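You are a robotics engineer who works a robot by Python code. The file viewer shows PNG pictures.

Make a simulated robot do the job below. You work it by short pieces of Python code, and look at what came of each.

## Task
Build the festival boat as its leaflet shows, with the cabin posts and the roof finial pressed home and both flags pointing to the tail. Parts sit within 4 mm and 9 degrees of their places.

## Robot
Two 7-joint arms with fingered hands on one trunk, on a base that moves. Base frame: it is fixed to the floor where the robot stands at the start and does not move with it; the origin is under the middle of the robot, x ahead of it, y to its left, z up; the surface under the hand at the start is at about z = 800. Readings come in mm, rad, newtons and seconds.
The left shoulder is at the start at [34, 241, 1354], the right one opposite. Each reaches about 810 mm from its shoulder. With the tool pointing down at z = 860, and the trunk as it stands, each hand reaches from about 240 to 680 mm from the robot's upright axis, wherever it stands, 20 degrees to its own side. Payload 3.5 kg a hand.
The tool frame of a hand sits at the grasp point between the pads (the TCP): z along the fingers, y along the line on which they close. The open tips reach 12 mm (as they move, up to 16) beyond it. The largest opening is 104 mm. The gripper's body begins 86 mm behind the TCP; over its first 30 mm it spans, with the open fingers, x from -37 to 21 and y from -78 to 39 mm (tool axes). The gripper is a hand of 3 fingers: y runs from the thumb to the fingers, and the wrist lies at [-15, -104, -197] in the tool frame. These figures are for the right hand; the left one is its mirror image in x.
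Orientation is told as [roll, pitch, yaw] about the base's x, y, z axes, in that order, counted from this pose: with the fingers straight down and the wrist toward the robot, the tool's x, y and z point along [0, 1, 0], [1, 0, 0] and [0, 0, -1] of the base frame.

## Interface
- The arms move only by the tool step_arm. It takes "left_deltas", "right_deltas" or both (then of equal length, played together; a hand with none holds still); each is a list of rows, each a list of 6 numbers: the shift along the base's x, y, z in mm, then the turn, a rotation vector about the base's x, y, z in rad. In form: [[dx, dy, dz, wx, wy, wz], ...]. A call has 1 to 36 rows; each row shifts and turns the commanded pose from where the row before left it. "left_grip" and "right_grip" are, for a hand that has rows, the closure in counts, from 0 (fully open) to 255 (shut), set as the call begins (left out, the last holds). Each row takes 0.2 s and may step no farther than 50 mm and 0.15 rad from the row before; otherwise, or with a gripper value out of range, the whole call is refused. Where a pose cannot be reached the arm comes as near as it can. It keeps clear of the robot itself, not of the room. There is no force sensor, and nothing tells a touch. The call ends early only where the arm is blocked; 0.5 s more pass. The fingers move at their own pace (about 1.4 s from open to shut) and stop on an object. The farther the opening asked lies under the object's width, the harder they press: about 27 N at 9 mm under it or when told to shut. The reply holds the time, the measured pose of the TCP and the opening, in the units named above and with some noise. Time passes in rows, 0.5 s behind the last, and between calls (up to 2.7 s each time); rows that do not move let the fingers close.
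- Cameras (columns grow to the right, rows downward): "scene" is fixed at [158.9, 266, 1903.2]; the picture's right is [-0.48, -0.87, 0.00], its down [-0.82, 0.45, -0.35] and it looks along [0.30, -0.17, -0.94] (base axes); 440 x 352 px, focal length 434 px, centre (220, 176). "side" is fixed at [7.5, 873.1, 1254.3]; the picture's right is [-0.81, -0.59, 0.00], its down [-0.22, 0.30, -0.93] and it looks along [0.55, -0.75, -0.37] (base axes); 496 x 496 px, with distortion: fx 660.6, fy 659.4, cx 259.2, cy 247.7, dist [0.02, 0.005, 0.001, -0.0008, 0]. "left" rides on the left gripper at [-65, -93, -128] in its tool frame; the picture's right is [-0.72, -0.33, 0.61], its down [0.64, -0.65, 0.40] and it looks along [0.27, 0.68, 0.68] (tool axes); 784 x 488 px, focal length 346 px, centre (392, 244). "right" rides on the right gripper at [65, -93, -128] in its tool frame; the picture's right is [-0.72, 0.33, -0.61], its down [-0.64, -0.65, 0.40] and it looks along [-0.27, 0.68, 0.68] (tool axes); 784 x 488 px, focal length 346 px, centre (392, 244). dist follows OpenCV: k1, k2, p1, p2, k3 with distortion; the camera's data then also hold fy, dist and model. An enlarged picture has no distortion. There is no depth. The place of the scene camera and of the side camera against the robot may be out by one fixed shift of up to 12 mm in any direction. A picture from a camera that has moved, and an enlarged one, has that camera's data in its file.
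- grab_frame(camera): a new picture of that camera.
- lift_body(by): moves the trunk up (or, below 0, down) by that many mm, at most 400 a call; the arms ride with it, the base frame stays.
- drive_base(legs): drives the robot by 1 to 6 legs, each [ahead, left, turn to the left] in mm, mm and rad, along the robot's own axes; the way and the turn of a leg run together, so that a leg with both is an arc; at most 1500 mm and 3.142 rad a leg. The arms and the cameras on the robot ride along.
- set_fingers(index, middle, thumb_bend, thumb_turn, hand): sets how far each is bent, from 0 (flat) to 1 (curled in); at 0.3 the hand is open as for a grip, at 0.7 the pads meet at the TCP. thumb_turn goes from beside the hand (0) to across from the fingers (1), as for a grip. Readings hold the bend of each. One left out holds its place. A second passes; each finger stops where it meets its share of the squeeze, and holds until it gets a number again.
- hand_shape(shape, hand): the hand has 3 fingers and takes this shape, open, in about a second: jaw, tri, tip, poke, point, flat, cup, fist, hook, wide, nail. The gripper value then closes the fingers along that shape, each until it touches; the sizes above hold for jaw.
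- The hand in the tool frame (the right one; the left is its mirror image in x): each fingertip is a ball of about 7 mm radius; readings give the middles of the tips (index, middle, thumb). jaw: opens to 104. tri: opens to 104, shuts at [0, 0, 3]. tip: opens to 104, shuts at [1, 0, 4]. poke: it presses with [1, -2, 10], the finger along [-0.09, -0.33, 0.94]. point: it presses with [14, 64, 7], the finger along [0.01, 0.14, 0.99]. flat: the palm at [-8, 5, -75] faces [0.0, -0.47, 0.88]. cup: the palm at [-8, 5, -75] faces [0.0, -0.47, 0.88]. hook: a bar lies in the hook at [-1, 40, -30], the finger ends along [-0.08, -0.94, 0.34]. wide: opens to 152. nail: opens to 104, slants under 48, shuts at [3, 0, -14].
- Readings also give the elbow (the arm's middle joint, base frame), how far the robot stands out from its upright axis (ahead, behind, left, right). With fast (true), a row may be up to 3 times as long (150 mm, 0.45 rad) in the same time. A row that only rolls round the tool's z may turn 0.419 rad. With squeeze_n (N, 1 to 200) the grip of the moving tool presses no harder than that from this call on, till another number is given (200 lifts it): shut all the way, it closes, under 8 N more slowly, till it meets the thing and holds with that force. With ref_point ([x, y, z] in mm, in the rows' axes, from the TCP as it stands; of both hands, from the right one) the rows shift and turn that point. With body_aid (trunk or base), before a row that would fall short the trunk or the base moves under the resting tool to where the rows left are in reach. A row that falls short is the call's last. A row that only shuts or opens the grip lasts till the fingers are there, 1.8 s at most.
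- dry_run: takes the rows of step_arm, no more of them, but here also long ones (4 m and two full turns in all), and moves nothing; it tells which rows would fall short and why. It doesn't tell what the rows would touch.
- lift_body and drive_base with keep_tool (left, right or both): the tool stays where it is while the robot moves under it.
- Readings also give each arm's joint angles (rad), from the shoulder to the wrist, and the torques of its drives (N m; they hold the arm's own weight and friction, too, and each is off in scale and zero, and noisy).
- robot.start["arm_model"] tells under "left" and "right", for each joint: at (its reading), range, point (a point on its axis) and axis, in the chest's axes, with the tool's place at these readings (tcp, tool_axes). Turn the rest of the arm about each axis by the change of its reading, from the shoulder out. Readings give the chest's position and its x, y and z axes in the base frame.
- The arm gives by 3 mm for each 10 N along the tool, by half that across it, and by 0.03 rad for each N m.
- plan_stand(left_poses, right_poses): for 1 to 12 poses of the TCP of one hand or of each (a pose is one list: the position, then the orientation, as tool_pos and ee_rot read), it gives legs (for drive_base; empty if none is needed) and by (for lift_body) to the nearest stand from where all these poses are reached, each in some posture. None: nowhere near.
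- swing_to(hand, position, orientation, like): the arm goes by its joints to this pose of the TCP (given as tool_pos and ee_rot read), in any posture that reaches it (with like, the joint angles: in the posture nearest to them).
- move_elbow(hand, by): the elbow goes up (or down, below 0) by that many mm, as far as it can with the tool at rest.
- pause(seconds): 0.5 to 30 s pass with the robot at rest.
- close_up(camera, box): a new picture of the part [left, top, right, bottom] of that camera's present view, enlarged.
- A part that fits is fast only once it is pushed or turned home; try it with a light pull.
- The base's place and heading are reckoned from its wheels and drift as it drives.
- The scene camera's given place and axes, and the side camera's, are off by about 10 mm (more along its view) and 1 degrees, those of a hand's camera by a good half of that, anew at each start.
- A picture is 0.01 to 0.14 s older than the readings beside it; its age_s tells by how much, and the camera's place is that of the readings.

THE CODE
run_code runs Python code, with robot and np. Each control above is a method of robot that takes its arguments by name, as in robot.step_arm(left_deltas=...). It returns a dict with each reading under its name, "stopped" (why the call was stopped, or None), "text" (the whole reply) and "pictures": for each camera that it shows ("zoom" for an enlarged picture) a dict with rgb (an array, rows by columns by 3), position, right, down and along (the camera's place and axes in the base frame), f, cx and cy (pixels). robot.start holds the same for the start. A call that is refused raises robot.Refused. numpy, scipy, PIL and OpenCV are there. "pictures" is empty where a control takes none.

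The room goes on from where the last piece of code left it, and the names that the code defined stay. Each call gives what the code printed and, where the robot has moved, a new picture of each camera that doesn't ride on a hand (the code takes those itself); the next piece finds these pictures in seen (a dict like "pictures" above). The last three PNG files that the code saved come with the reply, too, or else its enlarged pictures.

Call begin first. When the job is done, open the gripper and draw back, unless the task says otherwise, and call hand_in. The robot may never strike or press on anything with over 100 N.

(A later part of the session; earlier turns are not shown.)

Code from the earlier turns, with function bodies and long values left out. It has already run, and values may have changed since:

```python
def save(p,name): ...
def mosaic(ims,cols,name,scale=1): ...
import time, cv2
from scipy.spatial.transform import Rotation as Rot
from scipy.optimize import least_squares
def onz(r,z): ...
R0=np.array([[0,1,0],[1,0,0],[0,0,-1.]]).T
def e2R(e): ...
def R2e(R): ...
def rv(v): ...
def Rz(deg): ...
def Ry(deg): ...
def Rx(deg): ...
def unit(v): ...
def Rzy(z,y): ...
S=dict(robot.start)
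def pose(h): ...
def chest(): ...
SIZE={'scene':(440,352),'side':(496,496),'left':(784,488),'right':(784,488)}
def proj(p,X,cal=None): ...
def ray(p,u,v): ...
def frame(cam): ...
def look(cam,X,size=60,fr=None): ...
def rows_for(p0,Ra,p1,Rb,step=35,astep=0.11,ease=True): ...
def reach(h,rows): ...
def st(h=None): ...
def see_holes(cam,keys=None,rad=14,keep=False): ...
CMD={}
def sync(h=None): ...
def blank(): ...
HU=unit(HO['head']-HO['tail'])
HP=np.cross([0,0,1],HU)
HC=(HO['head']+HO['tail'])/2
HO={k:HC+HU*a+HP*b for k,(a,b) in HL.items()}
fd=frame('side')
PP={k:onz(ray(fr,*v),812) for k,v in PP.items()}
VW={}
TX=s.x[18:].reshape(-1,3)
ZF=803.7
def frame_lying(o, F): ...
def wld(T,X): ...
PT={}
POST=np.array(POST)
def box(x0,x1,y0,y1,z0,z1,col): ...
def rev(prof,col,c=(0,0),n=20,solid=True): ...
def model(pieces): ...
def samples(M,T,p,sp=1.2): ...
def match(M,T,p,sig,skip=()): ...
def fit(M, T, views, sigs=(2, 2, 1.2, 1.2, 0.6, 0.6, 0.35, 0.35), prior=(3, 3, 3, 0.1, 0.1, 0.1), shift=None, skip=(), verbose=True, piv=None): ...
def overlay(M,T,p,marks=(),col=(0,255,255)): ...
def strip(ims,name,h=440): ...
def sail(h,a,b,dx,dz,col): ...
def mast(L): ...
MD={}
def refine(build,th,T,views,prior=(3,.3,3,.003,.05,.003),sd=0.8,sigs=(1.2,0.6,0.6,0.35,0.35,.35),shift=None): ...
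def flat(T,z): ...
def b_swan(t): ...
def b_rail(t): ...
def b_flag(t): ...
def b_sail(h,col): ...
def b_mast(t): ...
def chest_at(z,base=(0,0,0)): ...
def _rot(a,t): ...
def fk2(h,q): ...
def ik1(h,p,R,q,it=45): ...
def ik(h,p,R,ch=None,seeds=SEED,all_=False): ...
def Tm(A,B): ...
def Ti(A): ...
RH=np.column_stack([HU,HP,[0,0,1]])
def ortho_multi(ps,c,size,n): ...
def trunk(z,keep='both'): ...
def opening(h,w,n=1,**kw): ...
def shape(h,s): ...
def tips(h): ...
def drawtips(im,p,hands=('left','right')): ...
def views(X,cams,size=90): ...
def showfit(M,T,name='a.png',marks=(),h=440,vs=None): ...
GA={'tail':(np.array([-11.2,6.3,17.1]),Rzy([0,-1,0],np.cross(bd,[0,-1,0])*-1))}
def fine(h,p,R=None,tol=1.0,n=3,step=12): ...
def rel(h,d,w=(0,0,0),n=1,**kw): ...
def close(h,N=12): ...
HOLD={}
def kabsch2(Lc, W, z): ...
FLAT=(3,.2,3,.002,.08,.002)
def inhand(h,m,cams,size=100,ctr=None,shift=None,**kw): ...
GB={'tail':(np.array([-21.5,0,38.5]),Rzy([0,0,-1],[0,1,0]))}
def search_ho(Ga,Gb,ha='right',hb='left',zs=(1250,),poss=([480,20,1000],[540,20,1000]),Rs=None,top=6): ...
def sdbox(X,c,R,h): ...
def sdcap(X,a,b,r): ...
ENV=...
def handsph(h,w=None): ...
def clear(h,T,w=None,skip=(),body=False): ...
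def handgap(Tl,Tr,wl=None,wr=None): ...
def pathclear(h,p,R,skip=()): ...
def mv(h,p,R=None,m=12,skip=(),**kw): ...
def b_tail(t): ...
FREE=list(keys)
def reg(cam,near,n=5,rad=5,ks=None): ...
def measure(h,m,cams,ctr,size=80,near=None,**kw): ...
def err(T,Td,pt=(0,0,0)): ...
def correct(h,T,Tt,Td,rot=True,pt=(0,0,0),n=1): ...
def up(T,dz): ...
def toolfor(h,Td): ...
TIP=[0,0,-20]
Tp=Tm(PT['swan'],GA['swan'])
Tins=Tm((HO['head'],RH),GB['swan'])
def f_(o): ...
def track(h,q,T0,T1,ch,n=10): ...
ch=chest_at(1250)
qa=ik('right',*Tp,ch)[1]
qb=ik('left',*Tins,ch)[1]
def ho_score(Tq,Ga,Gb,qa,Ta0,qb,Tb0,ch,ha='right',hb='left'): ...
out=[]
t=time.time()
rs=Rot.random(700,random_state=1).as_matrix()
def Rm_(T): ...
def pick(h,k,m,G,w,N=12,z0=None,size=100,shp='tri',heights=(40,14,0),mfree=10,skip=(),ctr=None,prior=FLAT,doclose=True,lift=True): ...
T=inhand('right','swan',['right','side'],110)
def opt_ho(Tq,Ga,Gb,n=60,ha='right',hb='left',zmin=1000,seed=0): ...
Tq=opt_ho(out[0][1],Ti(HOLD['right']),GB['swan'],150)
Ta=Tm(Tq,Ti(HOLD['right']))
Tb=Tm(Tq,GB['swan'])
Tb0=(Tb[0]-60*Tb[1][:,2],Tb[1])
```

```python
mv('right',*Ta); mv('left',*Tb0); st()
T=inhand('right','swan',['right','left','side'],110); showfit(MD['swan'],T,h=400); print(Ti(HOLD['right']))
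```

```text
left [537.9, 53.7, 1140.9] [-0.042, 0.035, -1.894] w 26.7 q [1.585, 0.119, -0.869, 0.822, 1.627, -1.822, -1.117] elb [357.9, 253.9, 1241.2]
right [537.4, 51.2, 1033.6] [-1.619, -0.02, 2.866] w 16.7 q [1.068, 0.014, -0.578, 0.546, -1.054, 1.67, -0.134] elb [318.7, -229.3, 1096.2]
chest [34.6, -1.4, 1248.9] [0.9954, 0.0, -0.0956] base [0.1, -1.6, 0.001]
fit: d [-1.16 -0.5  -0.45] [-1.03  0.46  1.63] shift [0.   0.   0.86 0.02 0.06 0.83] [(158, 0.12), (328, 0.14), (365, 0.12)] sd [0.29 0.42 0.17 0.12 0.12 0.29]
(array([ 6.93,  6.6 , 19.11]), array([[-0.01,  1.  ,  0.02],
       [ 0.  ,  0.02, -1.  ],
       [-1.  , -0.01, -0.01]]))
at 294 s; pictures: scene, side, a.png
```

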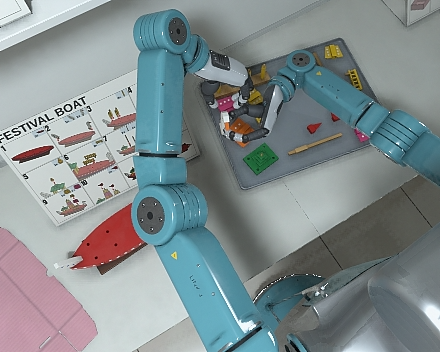

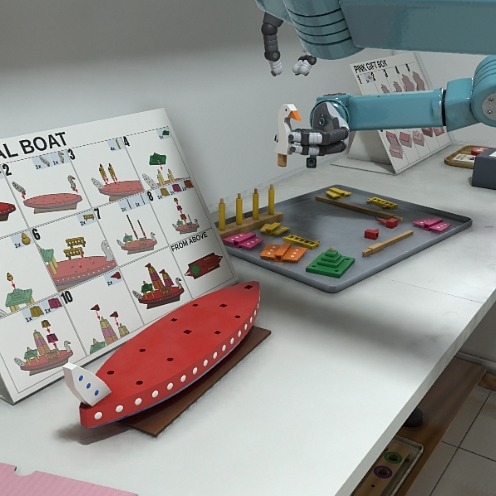

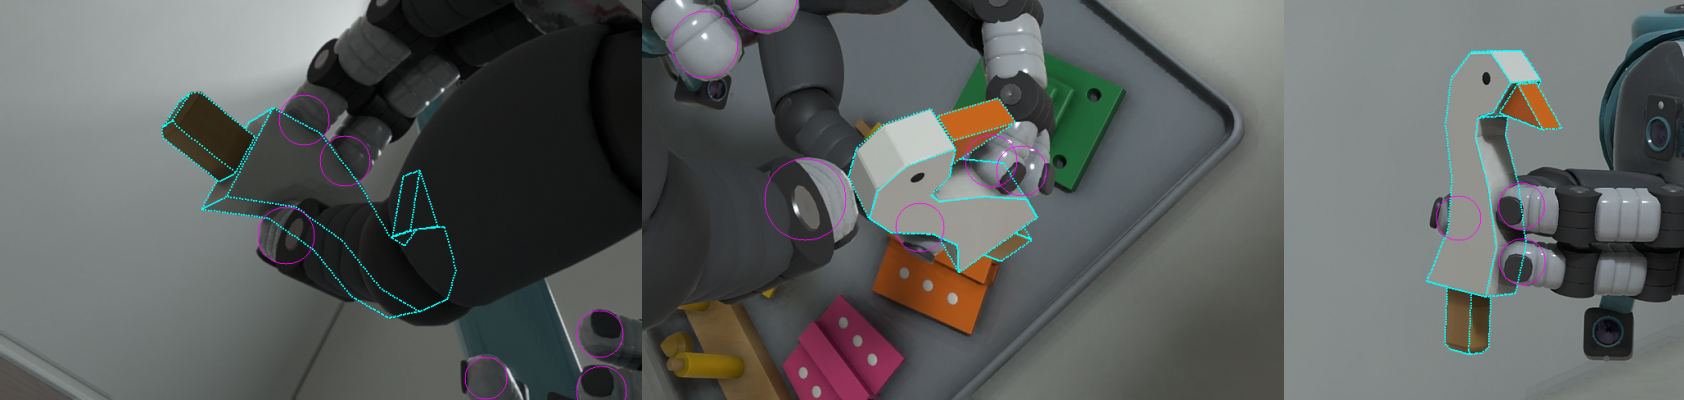

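```python
def handover(m,Gb,T,ha='right',hb='left',N=15,wopen=42,cams=('side',),size=110,back=(0,-20,0),pre=25,doit=True):
    Tb=Tm(T,Gb)
    fine(hb,Tb[0]-pre*Tb[1][:,2],Tb[1]); fine(hb,Tb[0],Tb[1],step=8)
    T=inhand(ha,m,[ha,hb]+list(cams),size); G=Tm(Ti(T),pose(hb)); print('taker off by',G[0]-Gb[0])
    if np.linalg.norm(G[0]-Gb[0])>2.5 or not doit: showfit(MD[m],T,h=400); raise RuntimeError('check')
    return take(m,T,ha,hb,N,wopen,cams,size,back)
def take(m,T,ha='right',hb='left',N=15,wopen=42,cams=('side',),size=110,back=(0,-20,0)):
    close(hb,N); HOLD[hb]=Tm(Ti(pose(hb)),T)
    if S[hb+'_gripper_width']<0.5 and m!='flag': raise RuntimeError('nothing in hand')
    opening(ha,wopen,2); rel(ha,-25*pose(ha)[1][:,2],n=3); rel(ha,-35*pose(ha)[1][:,2]+np.array(back),n=3)
    T=inhand(hb,m,[hb,ha]+list(cams),size); showfit(MD[m],T,h=360); print(Ti(HOLD[hb]),S[hb+'_gripper_width']); return T
T=handover('swan',GB['swan'],T)
```

```text
left err [-0.42  3.43 -0.82] [-0.21  0.26  0.37] deg
fit: d [ 0.48 -0.59 -0.74] [ 1.64  0.1  -0.26] shift [-0.    0.    1.6  -1.09  0.23  0.63] [(164, 0.13), (299, 0.15), (344, 0.15)] sd [0.3  0.46 0.17 0.15 0.11 0.36]
taker off by [0.21 1.85 1.27]
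left closed 7.5 [[-8.2, 10.5, 4.3], [9.1, 10.5, 3.8], [-0.6, -12.4, 2.3]]
fit: d [ 0.87 -0.18 -0.72] [-0.92 -0.27  0.73] shift [ 0.   -0.    0.45  0.38 -1.02 -0.79] [(296, 0.13), (343, 0.14), (385, 0.14)] sd [0.15 0.19 0.35 0.15 0.1  0.32]
(array([ 7.01,  1.23, 68.44]), array([[-1.  ,  0.01, -0.01],
       [ 0.01,  1.  , -0.01],
       [ 0.01, -0.01, -1.  ]])) 7.5
at 304 s; pictures: scene, side, a.png
```

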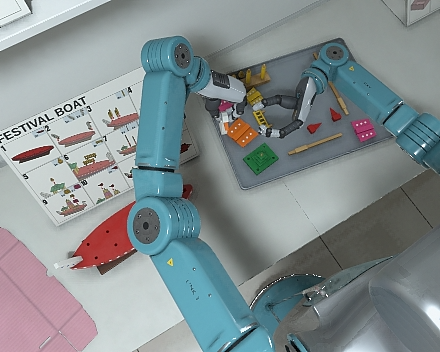

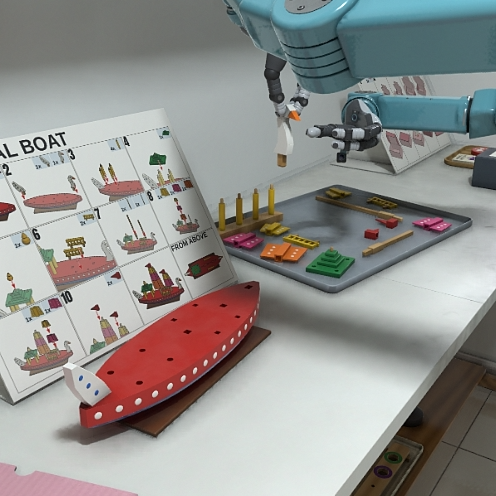

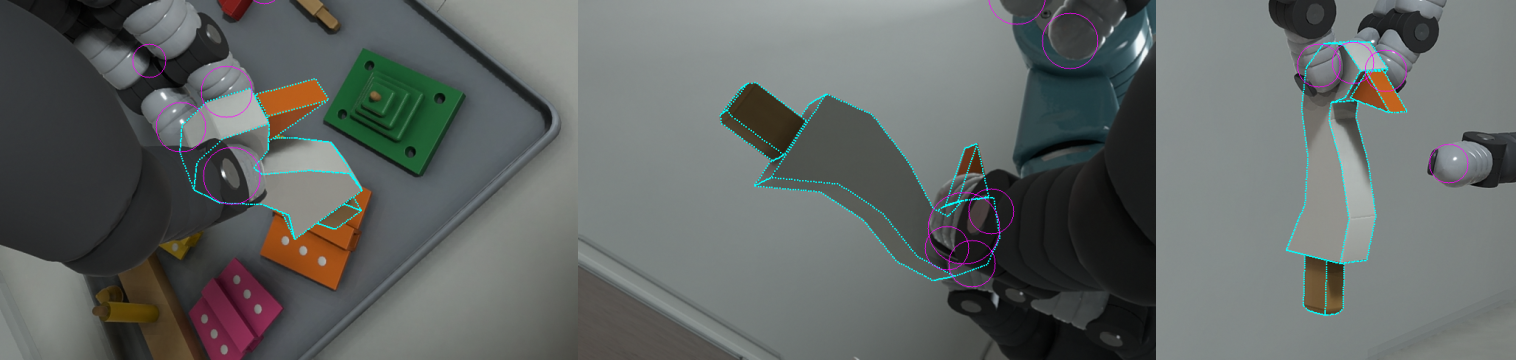

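```python
mv('right',[480,-130,1020],Rx(30)@R0)
Td=(HO['head'].copy(),RH)
mv('left',*toolfor('left',up(Td,130)))
mv('right',[480,20,940],Rz(50)@Rx(15)@R0)
mv('left',*toolfor('left',up(Td,35)),step=20); st()
T,Tt=measure('left','swan',['left','side','right'],[0,0,20],120); err(T,Td,[0,0,-20]); showfit(MD['swan'],T,marks=[HO['head']],h=400)
```

```text
left [511.7, 181.8, 953.2] [0.008, 0.009, 0.108] w 7.5 q [1.021, 0.702, -1.087, 1.955, 0.545, -1.522, 1.147] elb [260.2, 414.0, 1109.3]
right [478.8, 18.7, 941.4] [0.259, 0.005, 0.871] w 39.9 q [1.616, 0.408, -1.895, 1.592, 1.517, -0.543, 0.417] elb [339.7, -333.5, 1223.0]
chest [34.3, -0.3, 1248.5] [0.9954, 0.0, -0.0955] base [0.1, -1.6, 0.001]
reg left ['m2', 'r2', 'r1', 'm1'] [ 0.18  0.39 -0.85] [0.88 0.78 0.93] rms 0.02
reg right ['head', 'm2', 'r4', 'r2', 'r3'] [ 0.32  1.02 -0.36] [-0.8   0.43 -0.61] rms 0.02
fit: d [0.12 1.61 1.91] [-0.69 -0.16 -0.47] shift [ 0.   -0.    0.02  0.04 -0.03 -0.04] [(302, 0.14), (313, 0.1), (293, 0.15)] sd [0.09 0.09 0.13 0.1  0.11 0.25]
   part err (bow,port,up) [-0.84  0.88 35.99] deg [-0.91 -0.16 -0.31]
at 320 s; pictures: scene, side, a.png
```

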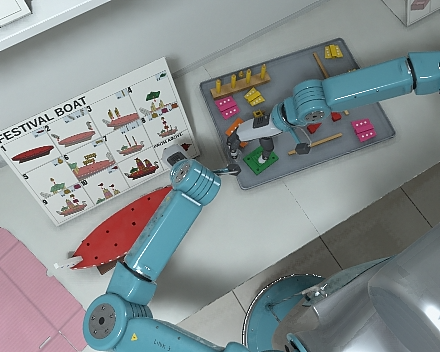

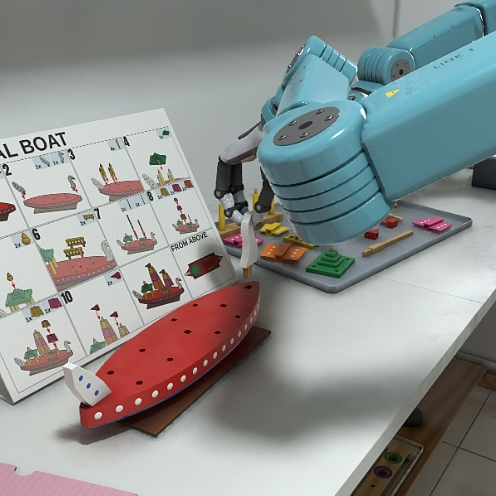

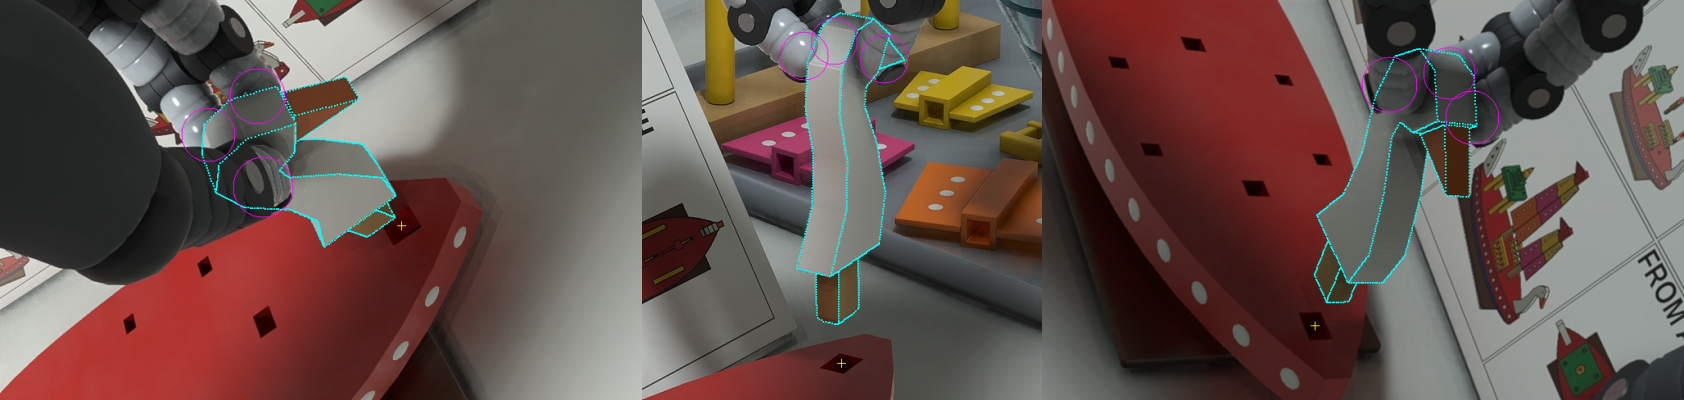

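```python
def align(h,m,Td,T,Tt,L,cams,ctr,size,gap=2.2,tol=0.5,n=4,tip=None,**kw):
    tip=[0,0,-L] if tip is None else tip
    correct(h,T,Tt,up(Td,L+gap+0.3),pt=tip)
    for i in range(n):
        T,Tt=measure(h,m,cams,ctr,size,**kw); e,a=err(T,Td,tip)
        if np.hypot(*e[:2])<tol and np.abs(a).max()<1.2: return T,Tt,True
        if i<n-1: correct(h,T,Tt,up(Td,L+gap),pt=tip,rot=np.abs(a).max()>0.9)
    return T,Tt,np.hypot(*e[:2])<1.6*tol
def lower(h,m,Td,T,Tt,dzs,cams,ctr,size,tip=(0,0,0),**kw):
    for dz in dzs:
        e=(wld(T,tip)-wld(Td,tip)); d=np.r_[-0.7*e[:2],dz-e[2]]; rel(h,d,n=max(3,int(abs(d[2])/1.7)))
        T,Tt=measure(h,m,cams,ctr,size,**kw); e,a=err(T,Td,tip)
        if e[2]>max(dz,0)+1.6: print('   not going down'); return T,Tt,False
    return T,Tt,True
cams=['left','side','right']
T,Tt,ok=align('left','swan',Td,T,Tt,20,cams,[0,0,20],120)
if ok: T,Tt,ok=lower('left','swan',Td,T,Tt,[15,8,-0.7],cams,[0,0,25],120,tip=TIP)
showfit(MD['swan'],T,h=360); print(ok)
```

```text
reg left ['m2', 'r1', 'm1', 'p3'] [ 0.22 -0.05 -0.37] [ 0.91  0.73 -0.84] rms 0.01
reg right ['m2', 'r2', 'r4', 'r1', 'r3'] [ 0.5   0.96 -0.55] [-0.09  0.86  0.31] rms 0.02
fit: d [-1.01 -1.93 -0.26] [-0.03 -0.02  0.19] shift [ 0.   -0.    0.06  0.06  0.06 -0.07] [(310, 0.13), (309, 0.11), (297, 0.14)] sd [0.09 0.09 0.14 0.1  0.11 0.24]
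   part err (bow,port,up) [-0.78 -0.81 24.73] deg [0.1  0.05 0.24]
reg left ['m2', 'r1', 'm1', 'p3'] [0.87 0.21 0.39] [-0.55  0.85  0.57] rms 0.02
reg right ['m2', 'r4', 'r2', 'r3', 'r1'] [ 0.52  0.86 -0.54] [-0.1   0.76  0.16] rms 0.01
fit: d [ 0.34  0.41 -0.84] [-0.04  0.09 -0.13] shift [ 0.    0.    0.04  0.04  0.07 -0.05] [(306, 0.16), (303, 0.09), (299, 0.14)] sd [0.09 0.09 0.14 0.1  0.11 0.24]
   part err (bow,port,up) [-0.01  0.03 21.14] deg [0.16 0.05 0.19]
reg left ['m2', 'r1', 'm1'] [ 1.19  0.19 -0.67] [-0.19  0.9  -0.67] rms 0.02
reg right ['m2', 'r2', 'r4', 'r1', 'r3'] [ 0.71  0.9  -0.63] [-0.04  0.97  0.33] rms 0.01
fit: d [-0.05 -1.04  0.88] [-0.13  0.16  0.14] shift [ 0.   -0.    0.04  0.03  0.03 -0.04] [(286, 0.15), (277, 0.09), (268, 0.14)] sd [0.09 0.1  0.14 0.11 0.12 0.24]
   part err (bow,port,up) [ 0.39  0.26 14.18] deg [-0.09  0.23  0.26]
reg left ['m2', 'r1', 'm1'] [-0.3  -0.02  0.86] [1.07 1.   0.45] rms 0.01
reg right ['m2', 'r4', 'r3', 'r1', 'm1'] [ 0.52  0.83 -0.58] [-0.02  0.68  0.24] rms 0.01
fit: d [-0.41  1.17 -1.28] [ 0.26 -0.39 -0.13] shift [ 0.   -0.   -0.02  0.03  0.01 -0.09] [(276, 0.13), (261, 0.09), (274, 0.13)] sd [0.09 0.1  0.14 0.12 0.13 0.24]
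   part err (bow,port,up) [0.52 0.11 7.5 ] deg [ 0.18 -0.09  0.2 ]
reg left ['m2', 'r1', 'm1'] [0.58 0.84 0.32] [-0.14  0.19 -0.99] rms 0.01
reg right ['m2', 'r4', 'r3', 'r1', 'm1'] [ 0.46  0.8  -0.4 ] [-0.39  0.45 -0.03] rms 0.01
fit: d [ 1.3  -0.88  0.03] [ 0.07  0.6  -0.63] shift [ 0.   -0.    0.03  0.04  0.02 -0.08] [(267, 0.11), (251, 0.09), (236, 0.12)] sd [0.09 0.1  0.14 0.12 0.13 0.24]
   part err (bow,port,up) [0.54 0.01 0.35] deg [ 0.4   0.43 -0.52]
True
at 324 s; pictures: scene, side, a.png
```

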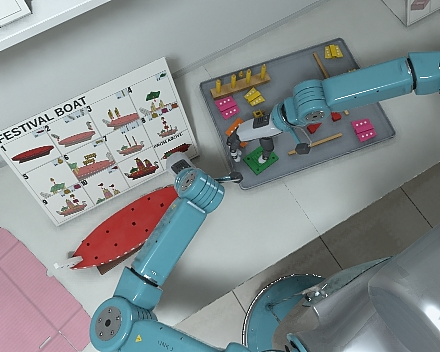

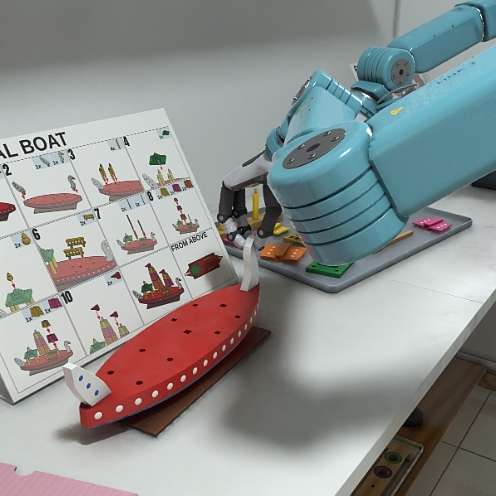

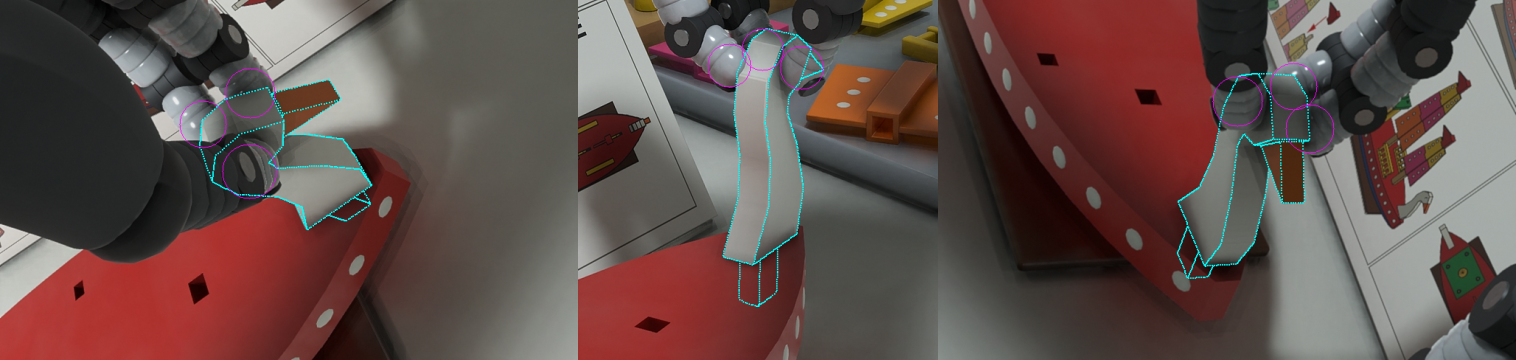

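```python
opening('left',28,2); rel('left',[0,0,30],n=4); rel('left',[-10,0,60],n=3)
V=views(wld(Td,[5,0,35]),['right','side'],110); V[0]['D']=reg('right',HO['head'])
T=fit(MD['swan'],Td,V,skip=('wood',)); err(T,Td); showfit(MD['swan'],T,h=300)
FREE.remove('head'); ENV['swan']=lambda X:sdbox(X,HO['head']+HU*10+[0,0,37],RH,np.array([26,6,37.]))
g_=lambda o:None if o is None else (o[0],int(o[2][0]),int(o[2][2]))
for by in [-150,-220,-290]:
    for z in [1250,1150,1100]:
        ch=chest_at(z,(0,by,0))
        print(by,z,'P1',g_(ik('left',[740,-35,865],Rz(-10)@R0,ch)),'P4',g_(ik('left',[721,-169,865],Rz(-15)@R0,ch)),'fin',g_(ik('left',[762,-123,815],Rz(-10)@R0,ch)),'p1',g_(ik('left',HO['p1']+[0,0,45],Rz(30)@R0,ch)),'roof',g_(ik('left',HO['p1']+[-20,-27,60],Rz(7)@R0,ch)),'hor',g_(ik('left',HO['m1']+[0,0,65],Rzy(HP,-HU),ch)),g_(ik('left',HO['m1']+[0,0,240],Rzy(HP,-HU),ch)))
```

```text
reg right ['m2', 'r4', 'r2', 'r1', 'r3'] [ 0.54  0.88 -0.53] [-0.12  0.76  0.09] rms 0.02
fit: d [ 0.78 -0.28  0.23] [ 0.02  0.39 -0.33] shift  [(248, 0.11), (268, 0.07)] sd [0.08 0.06 0.09 0.14 0.18 0.26]
   part err (bow,port,up) [ 0.6  -0.23  0.28] deg [ 0.02  0.39 -0.33]
-150 1250 P1 None P4 None fin None p1 (1.24, 133, 1166) roof (1.15, 109, 1192) hor (0.65, 37, 955) (0.38, 69, 949)
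-150 1150 P1 (0.5, 377, 1072) P4 None fin None p1 (0.98, 123, 1127) roof (0.93, 97, 1078) hor (0.48, 30, 867) (0.11, 154, 854)
-150 1100 P1 (0.62, 394, 1032) P4 (0.3, 395, 1051) fin None p1 (0.9, 121, 1107) roof (0.82, 103, 1040) hor (0.29, 83, 793) (0.02, 212, 819)
-220 1250 P1 None P4 None fin None p1 (0.85, 169, 1099) roof (0.95, 136, 1116) hor (0.73, 49, 963) (0.48, 105, 952)
-220 1150 P1 (0.66, 370, 1063) P4 (0.43, 376, 1071) fin None p1 (1.11, 139, 1111) roof (1.02, 116, 1136) hor (0.59, 30, 892) (0.26, 176, 864)
-220 1100 P1 (0.77, 383, 1026) P4 (0.54, 397, 1034) fin (0.41, 396, 1032) p1 (1.03, 136, 1085) roof (0.93, 116, 1071) hor (0.43, 104, 793) (0.18, 222, 830)
-290 1250 P1 None P4 None fin None p1 None roof None hor (0.86, 68, 980) (0.63, 117, 964)
-290 1150 P1 (0.66, 360, 1042) P4 (0.62, 370, 1057) fin None p1 (0.64, 203, 1072) roof (0.69, 178, 1083) hor (0.58, 105, 853) (0.46, 197, 880)
-290 1100 P1 (0.88, 371, 1025) P4 (0.71, 387, 1024) fin (0.59, 392, 1018) p1 (0.8, 193, 1042) roof (0.81, 167, 1068) hor (0.6, 115, 803) (0.39, 226, 846)
at 328 s; pictures: scene, side, a.png
```

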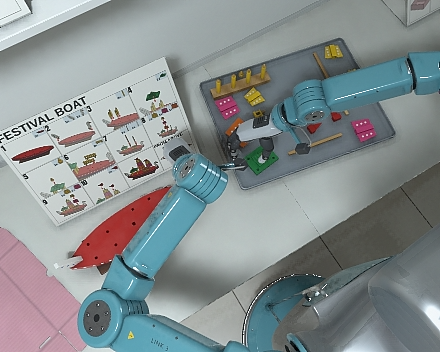

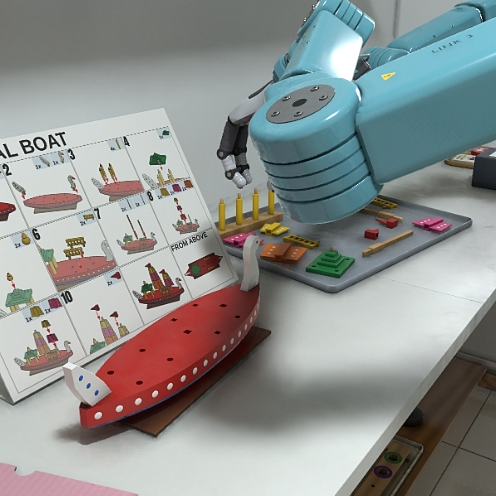

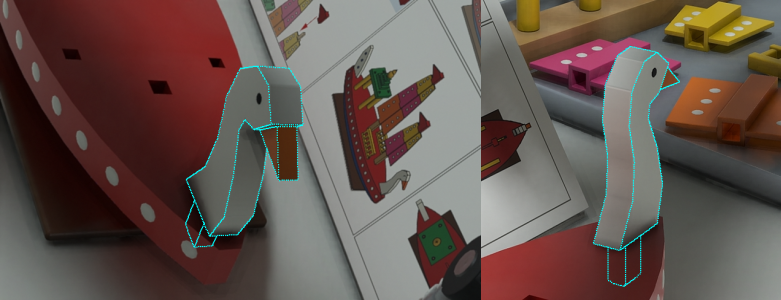

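```python
mv('right',[450,-200,1050],Rz(0)@R0)
mv('left',[450,330,1060],Rz(0)@R0)
mv('right',[230,-520,980],Rz(-20)@Ry(50)@R0); st('right')
save(frame('right'),'a.png')
```

```text
right [231.1, -520.1, 981.4] [-0.005, 0.873, -0.352] w 39.9 q [1.874, 1.759, -1.911, 1.78, 1.585, -1.655, 0.379] elb [29.1, -541.4, 1223.8]
chest [35.1, -0.9, 1244.8] [0.9951, 0.0, -0.099] base [0.1, -1.6, 0.001]
at 335 s; pictures: scene, side, a.png
```

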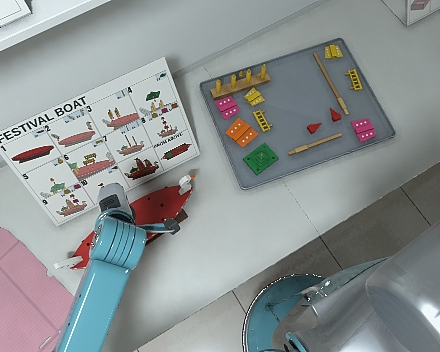

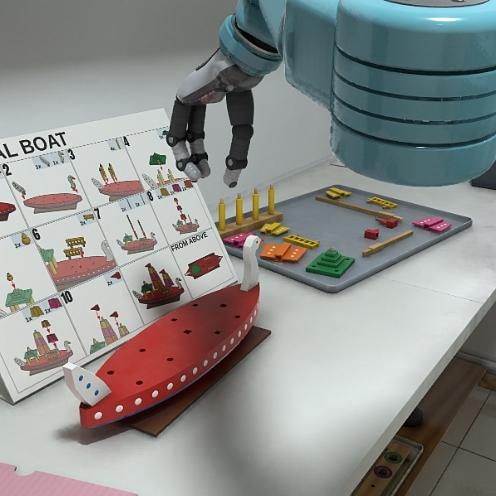

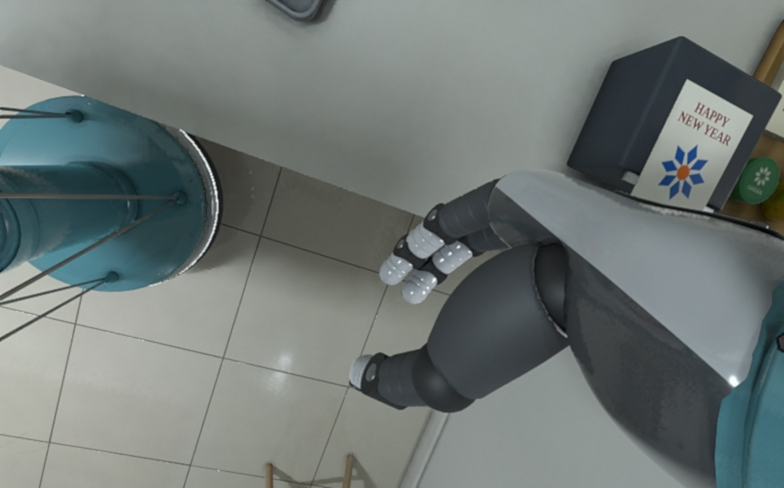

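```python
f=frame('right'); b1=onz(ray(f,567,165),800); print(b1,onz(ray(f,610,62),800),onz(ray(f,750,220),800),onz(ray(fd,471,184),800),onz(ray(f,402,487),0))
for k in ['yel2','rail2','pink2','mastL','flagB','roof']:
    sz={'mastL':200}.get(k,90); VW[k]=views(PP[k],['scene','side'],sz)
def lie(o,U,z): return frame_lying([o[0],o[1],z],np.cross([0,0,1],unit([U[0],U[1],0])))
def b_roof(t): return model([box(-t[0],t[0],-t[1],t[1],0,8,'green'),box(-t[2],t[2],-t[3],t[3],8,t[8],'green'),box(-t[4],t[4],-t[5],t[5],t[8],t[9],'green'),box(-t[6],t[6],-t[7],t[7],t[9],t[10],'green'),rev([(t[11],t[10]),(t[11],t[12]-1.2),(t[11]-1,t[12])],'wood')]+[rev([(t[13],7.9),(t[13],8.02)],'dark',(x,y),16,False) for x in(-27.5,27.5) for y in(-20,20)])
F=unit(TX[6]+TX[7]-TX[4]-TX[5]); F[2]=0; PT['roof']=(np.r_[TX[4:8].mean(0)[:2],ZF],np.column_stack([F,np.cross([0,0,1],F),[0,0,1]]))
UPR=(3,3,.2,.002,.002,.08)
thR,PT['roof']=refine(b_roof,[39,30,21,17,15.5,12,9.5,7.5,15,22,29,2.5,37,3.6],PT['roof'],VW['roof'],prior=(1,1,.1,.002,.002,.02),sd=2,sigs=(2,2,1.2,1.2,.6,.6,.35,.35)); MD['roof']=b_roof(thR)
ims=[overlay(MD['roof'],PT['roof'],fit.views[1])]
MD['mastL']=b_mast([7.7,20,5.75,34.8,3.85,202])
for k,m,o,U,z in [('yel2','yellow',(700,-399),(.9,-.42),810.7),('rail2','rail',(590,-391),(-.3,-.95),807.6),('pink2','pink',(446,-335),(-.25,-.97),810.7),('flagB','flag',(513,-299),(0,1),810.7),('mastL','mastL',(524,-323),(.992,-.125),810)]:
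    T=lie(o,U,z)
    if k=='mastL': T=(T[0],T[1]@Rx(.6))
    PT[k]=fit(MD[m],T,VW[k],sigs=(3,3,2,2,1.2,1.2,.6,.6,.35),prior=(3,.3,3,.004,.08,.002),shift=[0,.3]); print(k,PT[k][0],PT[k][1][:,2]); ims.append(overlay(MD[m],PT[k],fit.views[0]))
mosaic([cv2.resize(ims[0],(352,352))]+ims[1:],3,'a.png')
```

```text
[ 381.8  -687.25  800.  ] [ 487.04 -679.05  800.  ] [ 419.74 -939.49  800.  ] [ 496.51 -701.23  800.  ] [ -831.11 -1179.97     0.  ]
[39.25 29.84 20.16 17.27 14.91 12.25  7.67  8.14 15.3  21.06 28.71  2.45 36.83  3.61] med 0.21335088266579127 [505.88 -39.61 803.76]
fit: d [-0.4   0.1   1.77] [-0.02  3.21 -0.08] shift [-0.   -0.    0.07 -0.12] [(462, 0.14), (376, 0.1)] sd [0.1  0.24 0.19 0.16 0.21 0.1 ]
yel2 [ 701.44 -400.09  810.8 ] [ 0.93 -0.37  0.  ]
fit: d [4.2  0.14 2.28] [-0.16  0.6   0.02] shift [-0.   -0.    0.16 -0.13] [(653, 0.16), (587, 0.17)] sd [0.15 0.24 0.12 0.17 0.14 0.09]
rail2 [ 593.29 -394.43  807.74] [-0.29 -0.96  0.  ]
fit: d [-1.36  0.1  -0.2 ] [-0.05  5.    0.02] shift [-0.   -0.    0.13 -0.14] [(481, 0.09), (521, 0.07)] sd [0.11 0.24 0.13 0.12 0.14 0.08]
pink2 [ 444.78 -334.48  810.8 ] [-0.16 -0.99  0.  ]
fit: d [ 1.28  0.11 -0.37] [ 0.02 -2.   -0.  ] shift [-0.   -0.    0.13 -0.13] [(170, 0.1), (196, 0.1)] sd [0.13 0.24 0.17 0.21 0.32 0.11]
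flagB [ 511.44 -299.21  810.81] [ 0.03  1.   -0.  ]
fit: d [-0.08  0.15  1.09] [-0.03 -0.56 -0.01] shift [-0.   -0.    0.06 -0.13] [(630, 0.13), (591, 0.21)] sd [0.13 0.24 0.19 0.05 0.05 0.11]
mastL [ 525.14 -322.75  810.11] [ 0.99 -0.13 -0.01]
at 335 s; pictures: a.png
```

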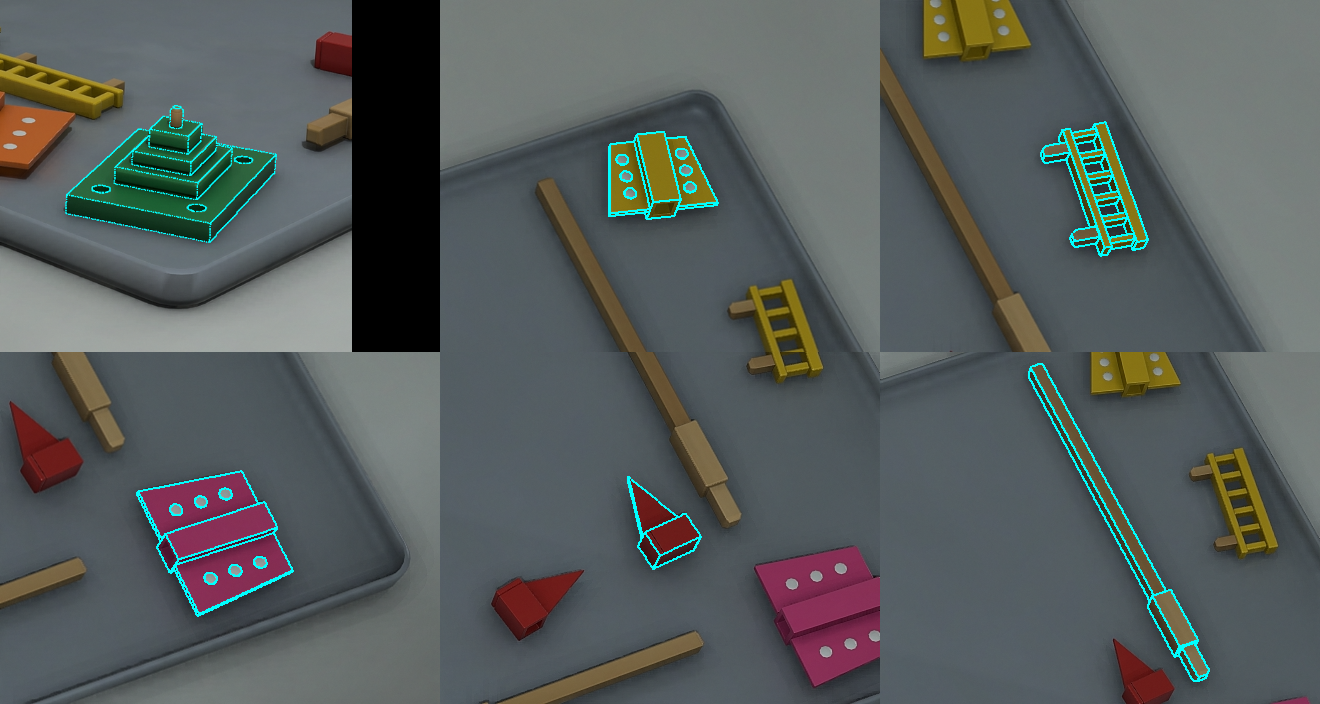

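```python
ENV['box']=lambda X:sdbox(X,np.array([440,-800,880.]),np.eye(3),np.array([75,125,90.]))
ENV['leaf2']=lambda X:sdbox(X,np.array([750,-900,950.]),np.eye(3),np.array([100,240,160.]))
ODO=[np.eye(3),np.zeros(3)]; RAW={}
def upd(r=None):
    if r is not None:
        for k,v in r.items():
            if k!='pictures': RAW[k]=v
        if r.get('stopped'): print('STOPPED:',r['stopped'])
    S.update(RAW); A,t=ODO
    for h in('left','right'):
        for k in('_tool_pos','_elbow'): S[h+k]=(A@np.array(RAW[h+k])+t).round(2).tolist()
        S[h+'_ee_rot']=R2e(A@e2R(RAW[h+'_ee_rot'])).round(4).tolist()
    S['chest position']=(A@np.array(RAW['chest position'])+t).round(1).tolist(); S['chest axes']=(np.array(RAW['chest axes'])@A.T).round(4).tolist()
    return r
def fixpic(p,cam):
    p['cam']=cam
    if cam in('left','right'):
        A,t=ODO; p['position']=A@p['position']+t
        for k in('right','down','along'): p[k]=A@p[k]
    return p
def frame(cam): return fixpic(robot.grab_frame(camera=cam)['pictures'][cam],cam)
def zoom(cam,box,name=None):
    W,H=SIZE[cam]; b=[int(round(x)) for x in box]; b=[max(0,b[0]),max(0,b[1]),min(W,b[2]),min(H,b[3])]
    a=fixpic(robot.close_up(camera=cam,box=b)['pictures']['zoom'],cam)
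    if name: save(a,name)
    return a
def rawrows(rows): return [list(map(float,np.r_[ODO[0].T@np.array(a[:3],float),ODO[0].T@np.array(a[3:],float)])) for a in rows]
def play(h,rows,blend=0.0,**kw):
    for i in range(0,len(rows),36):
        ch=rows[i:i+36]; z0=S['chest position'][2]
        r=upd(robot.step_arm(**{h+'_deltas':rawrows(ch)},**kw))
        for a in ch: CMD[h][0]=CMD[h][0]+np.array(a[:3]); CMD[h][1]=rv(a[3:])@CMD[h][1]
        if r['stopped'] or 'short' in r['text']:
            print([l for l in r['text'].split('\n') if 'short' in l]); sync(h); break
    if blend:
        p,R=pose(h); CMD[h][0]=CMD[h][0]+blend*(p-CMD[h][0]); CMD[h][1]=rv(blend*Rot.from_matrix(R@CMD[h][1].T).as_rotvec())@CMD[h][1]
    return r
def reach(h,rows):
    r=robot.dry_run(**{h+'_deltas':rawrows(rows)}); return 'every row is in reach' in r['text'], r['text'].split('\n')[0]
def relocate(obs):
    # obs: list of hole sightings from several hand poses; solve a planar correction of the odometry
    pt=HC
    def mk(x): A=rv([0,0,x[3]]); return A,pt+x[:3]-A@pt
    def res(x): return np.r_[np.ravel([(proj({**p,'D':mk(x)},HO[k])-c)*np.linalg.norm(HO[k]-p['position'])/p['f'] for p,k,c in obs]),x[2]*3]
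    s=least_squares(res,np.zeros(4),loss='soft_l1',x_scale=[1,1,1,.002]); A,t=mk(s.x); print('odo',s.x[:3],np.degrees(s.x[3]),'rms',np.sqrt(np.mean(s.fun**2)),len(obs))
    ODO[1]=A@ODO[1]+t; ODO[0]=A@ODO[0]; upd(); sync()
upd(robot.pause(seconds=0.5))
mv('right',[430,-200,1050],R0); mv('left',[430,450,1050],R0)
r=upd(robot.drive_base(legs=[[0,-250,0]])); sync(); st()
obs=[]
for p,R in [([430,400,1000],R0),([420,370,960],Rz(20)@R0),([400,430,1030],Rz(10)@Ry(10)@R0)]:
    mv('left',p,R); o=see_holes('left',FREE,rad=12); print(len(o)); obs+=o
relocate(obs); blank()
```

```text
right err [ 3.8  0.  -2.1] [-0.17 -0.17 -0.11] deg
left [433.0, 195.0, 1050.7] [0.001, -0.004, -0.002] w 27.1 q [0.922, 1.684, -0.866, 2.046, 1.326, -0.911, 0.497] elb [64.2, 288.9, 1265.1]
right [435.2, -453.4, 1048.6] [-0.003, -0.003, -0.002] w 39.9 q [1.885, 0.993, -1.803, 2.361, 0.967, -1.346, 1.468] elb [242.0, -734.3, 1276.8]
chest [36.7, -252.9, 1244.9] [0.9952, -0.0011, -0.0983] base [-1.9, -254.4, 0.0]
10
9
10
odo [-0.24  3.99  0.02] -0.09083935657808735 rms 0.5846623772441335 29
at 347 s; pictures: scene, side, a.png
```

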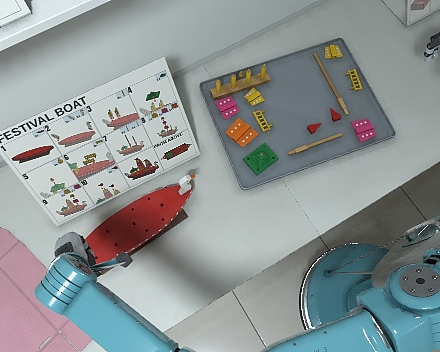

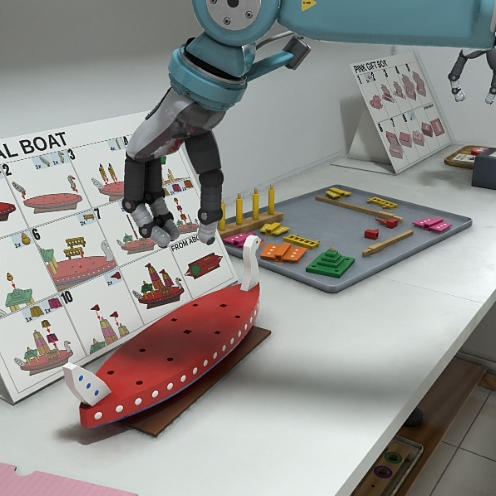

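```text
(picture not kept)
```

```python
mv('left',[480,200,1020],R0); mv('right',[480,-470,1020],R0)
trunk(1140); st()
def b_post(t,L=None,rp=3.6):
    P=[rev([(t[0],0),(t[0],t[1])],'yellow',n=24),rev([(t[2],t[1]),(t[2],t[3]-1.3),(t[2]-1.1,t[3])],'wood')]
    if L: P.append(rev([(rp-1.1,-L),(rp,-L+1.4),(rp,0)],'wood'))
    return model(P)
mv('left',[640,-30,980],Rz(-10)@R0); mv('left',[735,-33,925],Rz(-10)@R0); st('left')
T=(np.r_[POST[0,:2],820.5],np.eye(3)); V=views(T[0]+[0,0,30],['left','side','scene'],90)
thP,T=refine(b_post,[6,50,3,60],T,V,prior=(2,2,1,.01,.01,1e-4),sd=1,shift=[1,0,0.2]); MD['post0']=b_post(thP); PT['post0']=T; print(T[1][:,2]); showfit(MD['post0'],T,h=400)
```

```text
right err [-1.84 -1.29  3.02] [-0.06 -0.11 -0.21] deg
left [478.42, 198.91, 1019.22] [0.002, 0.004, -0.0016] w 27.1 q [1.089, 1.564, -0.632, 1.953, 1.417, -1.234, 0.412] elb [117.07, 293.18, 1145.82]
right [478.36, -471.39, 1023.52] [-0.001, -0.003, -0.0036] w 39.9 q [2.103, 1.042, -1.66, 2.264, 1.229, -1.407, 1.257] elb [248.54, -736.73, 1196.22]
chest [65.6, -249.0, 1143.4] [0.983, -0.0026, -0.1836] base [-1.9, -254.7, 0.0]
left [736.06, -32.8, 925.32] [0.004, 0.001, -0.1746] w 27.1 q [1.487, 0.367, -0.941, 0.88, 0.894, -1.161, 0.211] elb [371.93, 75.48, 1078.02]
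chest [65.5, -249.5, 1141.9] [0.9827, -0.0026, -0.1853] base [-1.9, -254.7, 0.0]
[ 5.93 50.36  3.   60.39] med 0.12688988270289392 [738.78 -33.73 821.5 ]
[-0.  0.  1.]
at 357 s; pictures: scene, side, a.png
```

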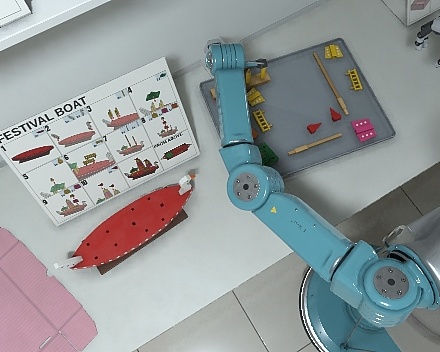

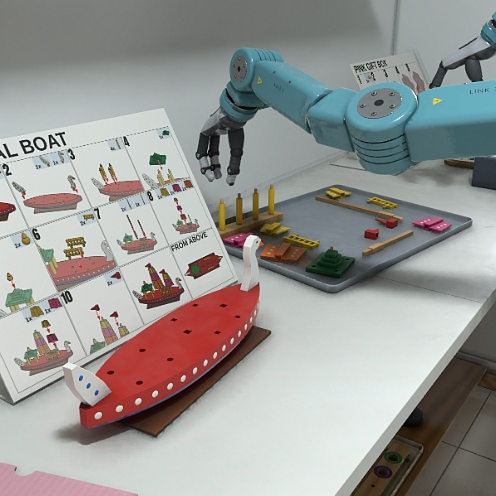

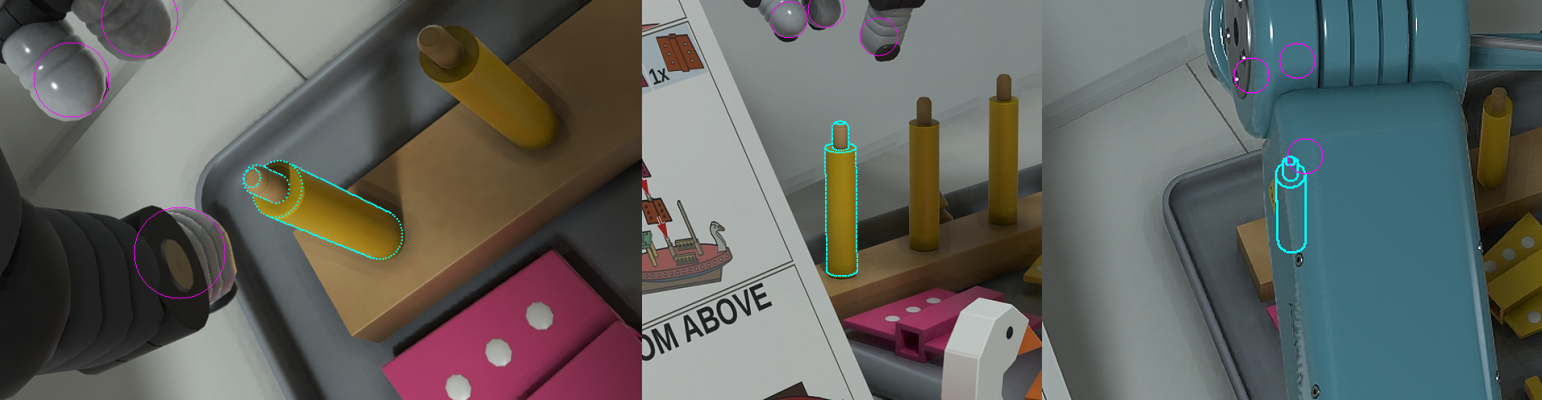

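```python
MD['post0']=b_post([5.95,50.2,3,60.2])
for i in range(4): PT['post%d'%i]=(np.r_[POST[i,:2]+PT['post0'][0][:2]-POST[0,:2],821.6],Rz(-10)) if i else (PT['post0'][0],Rz(-10))
GP=(np.array([-1.2,0,41.5]),R0); UPP=(2,2,.3,.002,.002,1e-4)
pick('left','post0','post0',GP,30,N=15,size=80,heights=(40,18,0),skip=('post0',),prior=UPP,lift=False)
rel('left',[0,0,10],n=5); rel('left',[0,0,14],n=4); rel('left',[0,0,25],n=3); print(S['left_gripper_width'],S['left_fingertips'])
T=inhand('left','post0',['left','side'],100,ctr=[0,0,20],prior=(2,2,2,.1,.1,1e-4)); showfit(MD['post0'],T,h=440); print(Ti(HOLD['left']))
```

```text
at 40 part seen off by [ 1.19 -1.47  0.04] 0.0 deg; edges 165 / 168 tool [-0.84 -0.88 39.92]
 at 18 part seen off by [ 0.49 -1.41  0.03] 0.0 deg; edges 163 / 168 tool [ 0.56 -0.88 18.22]
 at 0 part seen off by [ 1.23 -0.74  0.03] 0.0 deg; edges 161 / 166 tool [ 0.76 -0.38  0.52]
left closed 3.0 [[-9.0, 10.9, 4.0], [8.6, 2.0, 1.6], [-0.8, -8.0, 2.5]]
0.8 [[-8.9, 10.2, 4.5], [8.4, 0.9, 3.2], [-0.8, -8.1, 2.4]]
fit: d [ 0.93 -2.81  0.85] [ 3.79  4.75 -0.  ] shift [ 0.   -0.   -0.53 -0.27] [(137, 0.09), (106, 0.15)] sd [0.42 0.28 0.54 0.21 0.29 0.01]
(array([-2.78,  3.18, 40.71]), array([[ 0.01,  1.  ,  0.08],
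       [ 1.  , -0.  , -0.07],
       [-0.07,  0.08, -0.99]]))
at 370 s; pictures: scene, side, a.png
```

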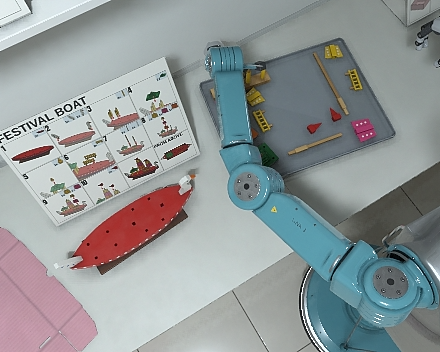

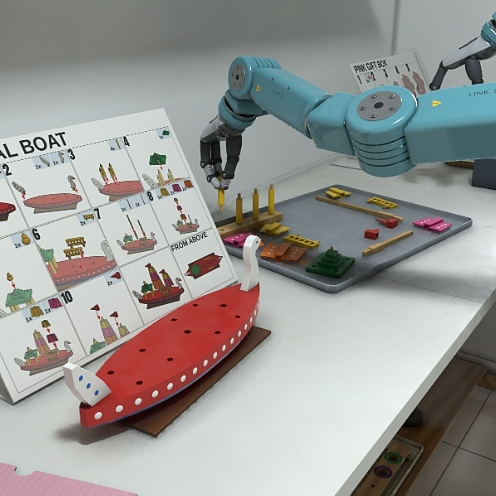

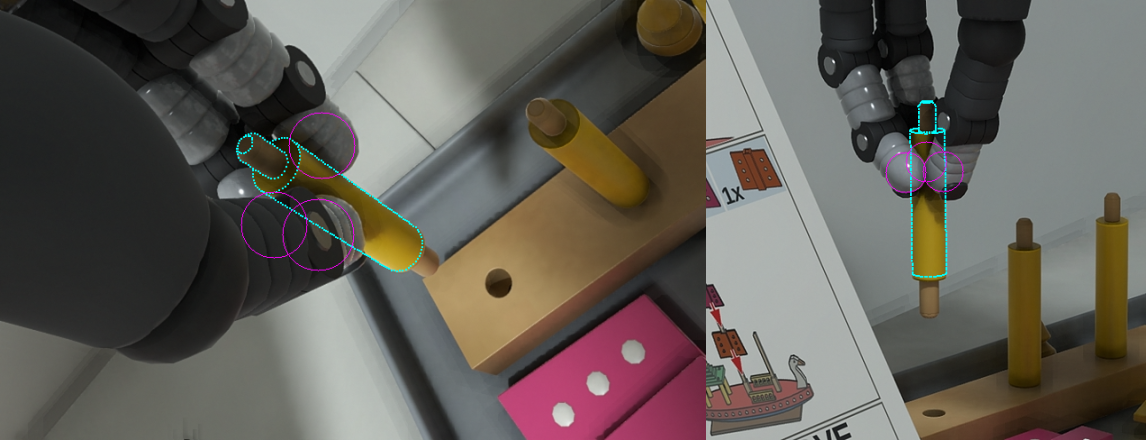

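```python
bp=lambda t:b_post([5.95,50.2,3,60.2],t[0],t[1])
th,T=refine(bp,[14,3.5],T,fit.views,prior=(1,1,1,.02,.02,1e-4),sd=1,shift=[0,.5]); MD['post']=bp(th); LP=th[0]; HOLD['left']=Tm(Ti(pose('left')),T)
del ENV['post0']
def spin_target(h,o,yaw):
    # upright pose at o of a round part, turned so that the tool has the given yaw
    R=(Rz(yaw)@R0)@HOLD[h][1]; z=R[:,2]; ax=np.cross(z,[0,0,1]); return np.array(o,float),rv(unit(ax)*np.arcsin(np.linalg.norm(ax)))@R
mv('left',[640,0,1000],Rz(-5)@R0)
Td=spin_target('left',HO['p1'],20)
mv('left',*toolfor('left',up(Td,130))); mv('left',*toolfor('left',up(Td,LP+15)),step=20,m=5); st('left'); print(S['left_fingertips'])
PR=dict(prior=(3,3,3,.1,.1,1e-4))
T,Tt=measure('left','post',['left','side'],[0,0,15],100,**PR); err(T,Td,[0,0,-LP]); showfit(MD['post'],T,marks=[HO['p1']],h=400)
```

```text
[15.03  3.45] med 0.09926203480835363 [738.57 -32.66 872.26]
left [494.53, 457.08, 920.22] [-0.072, -0.079, 0.3524] w 2.2 q [0.867, 1.447, -0.621, 1.005, 1.651, -0.864, -0.185] elb [137.26, 287.75, 1109.32]
chest [66.6, -249.0, 1141.0] [0.9826, -0.0026, -0.1858] base [-1.9, -254.7, 0.0]
[[-10.4, 9.8, 4.7], [8.6, 3.4, 3.2], [-1.8, -9.0, 1.9]]
reg left ['p1', 'p2', 'p3', 'p4', 'm1'] [-0.35  0.09 -1.41] [-2.86  2.09 -0.4 ] rms 1.08
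fit: d [0.89 0.46 1.89] [-2.84  1.51 -0.  ] shift [ 0.    0.   -0.02 -0.  ] [(148, 0.07), (138, 0.08)] sd [0.13 0.09 0.17 0.17 0.17 0.01]
   part err (bow,port,up) [ 3.01  0.3  30.44] deg [-0.87 -3.5  -0.01]
at 378 s; pictures: scene, side, a.png
```

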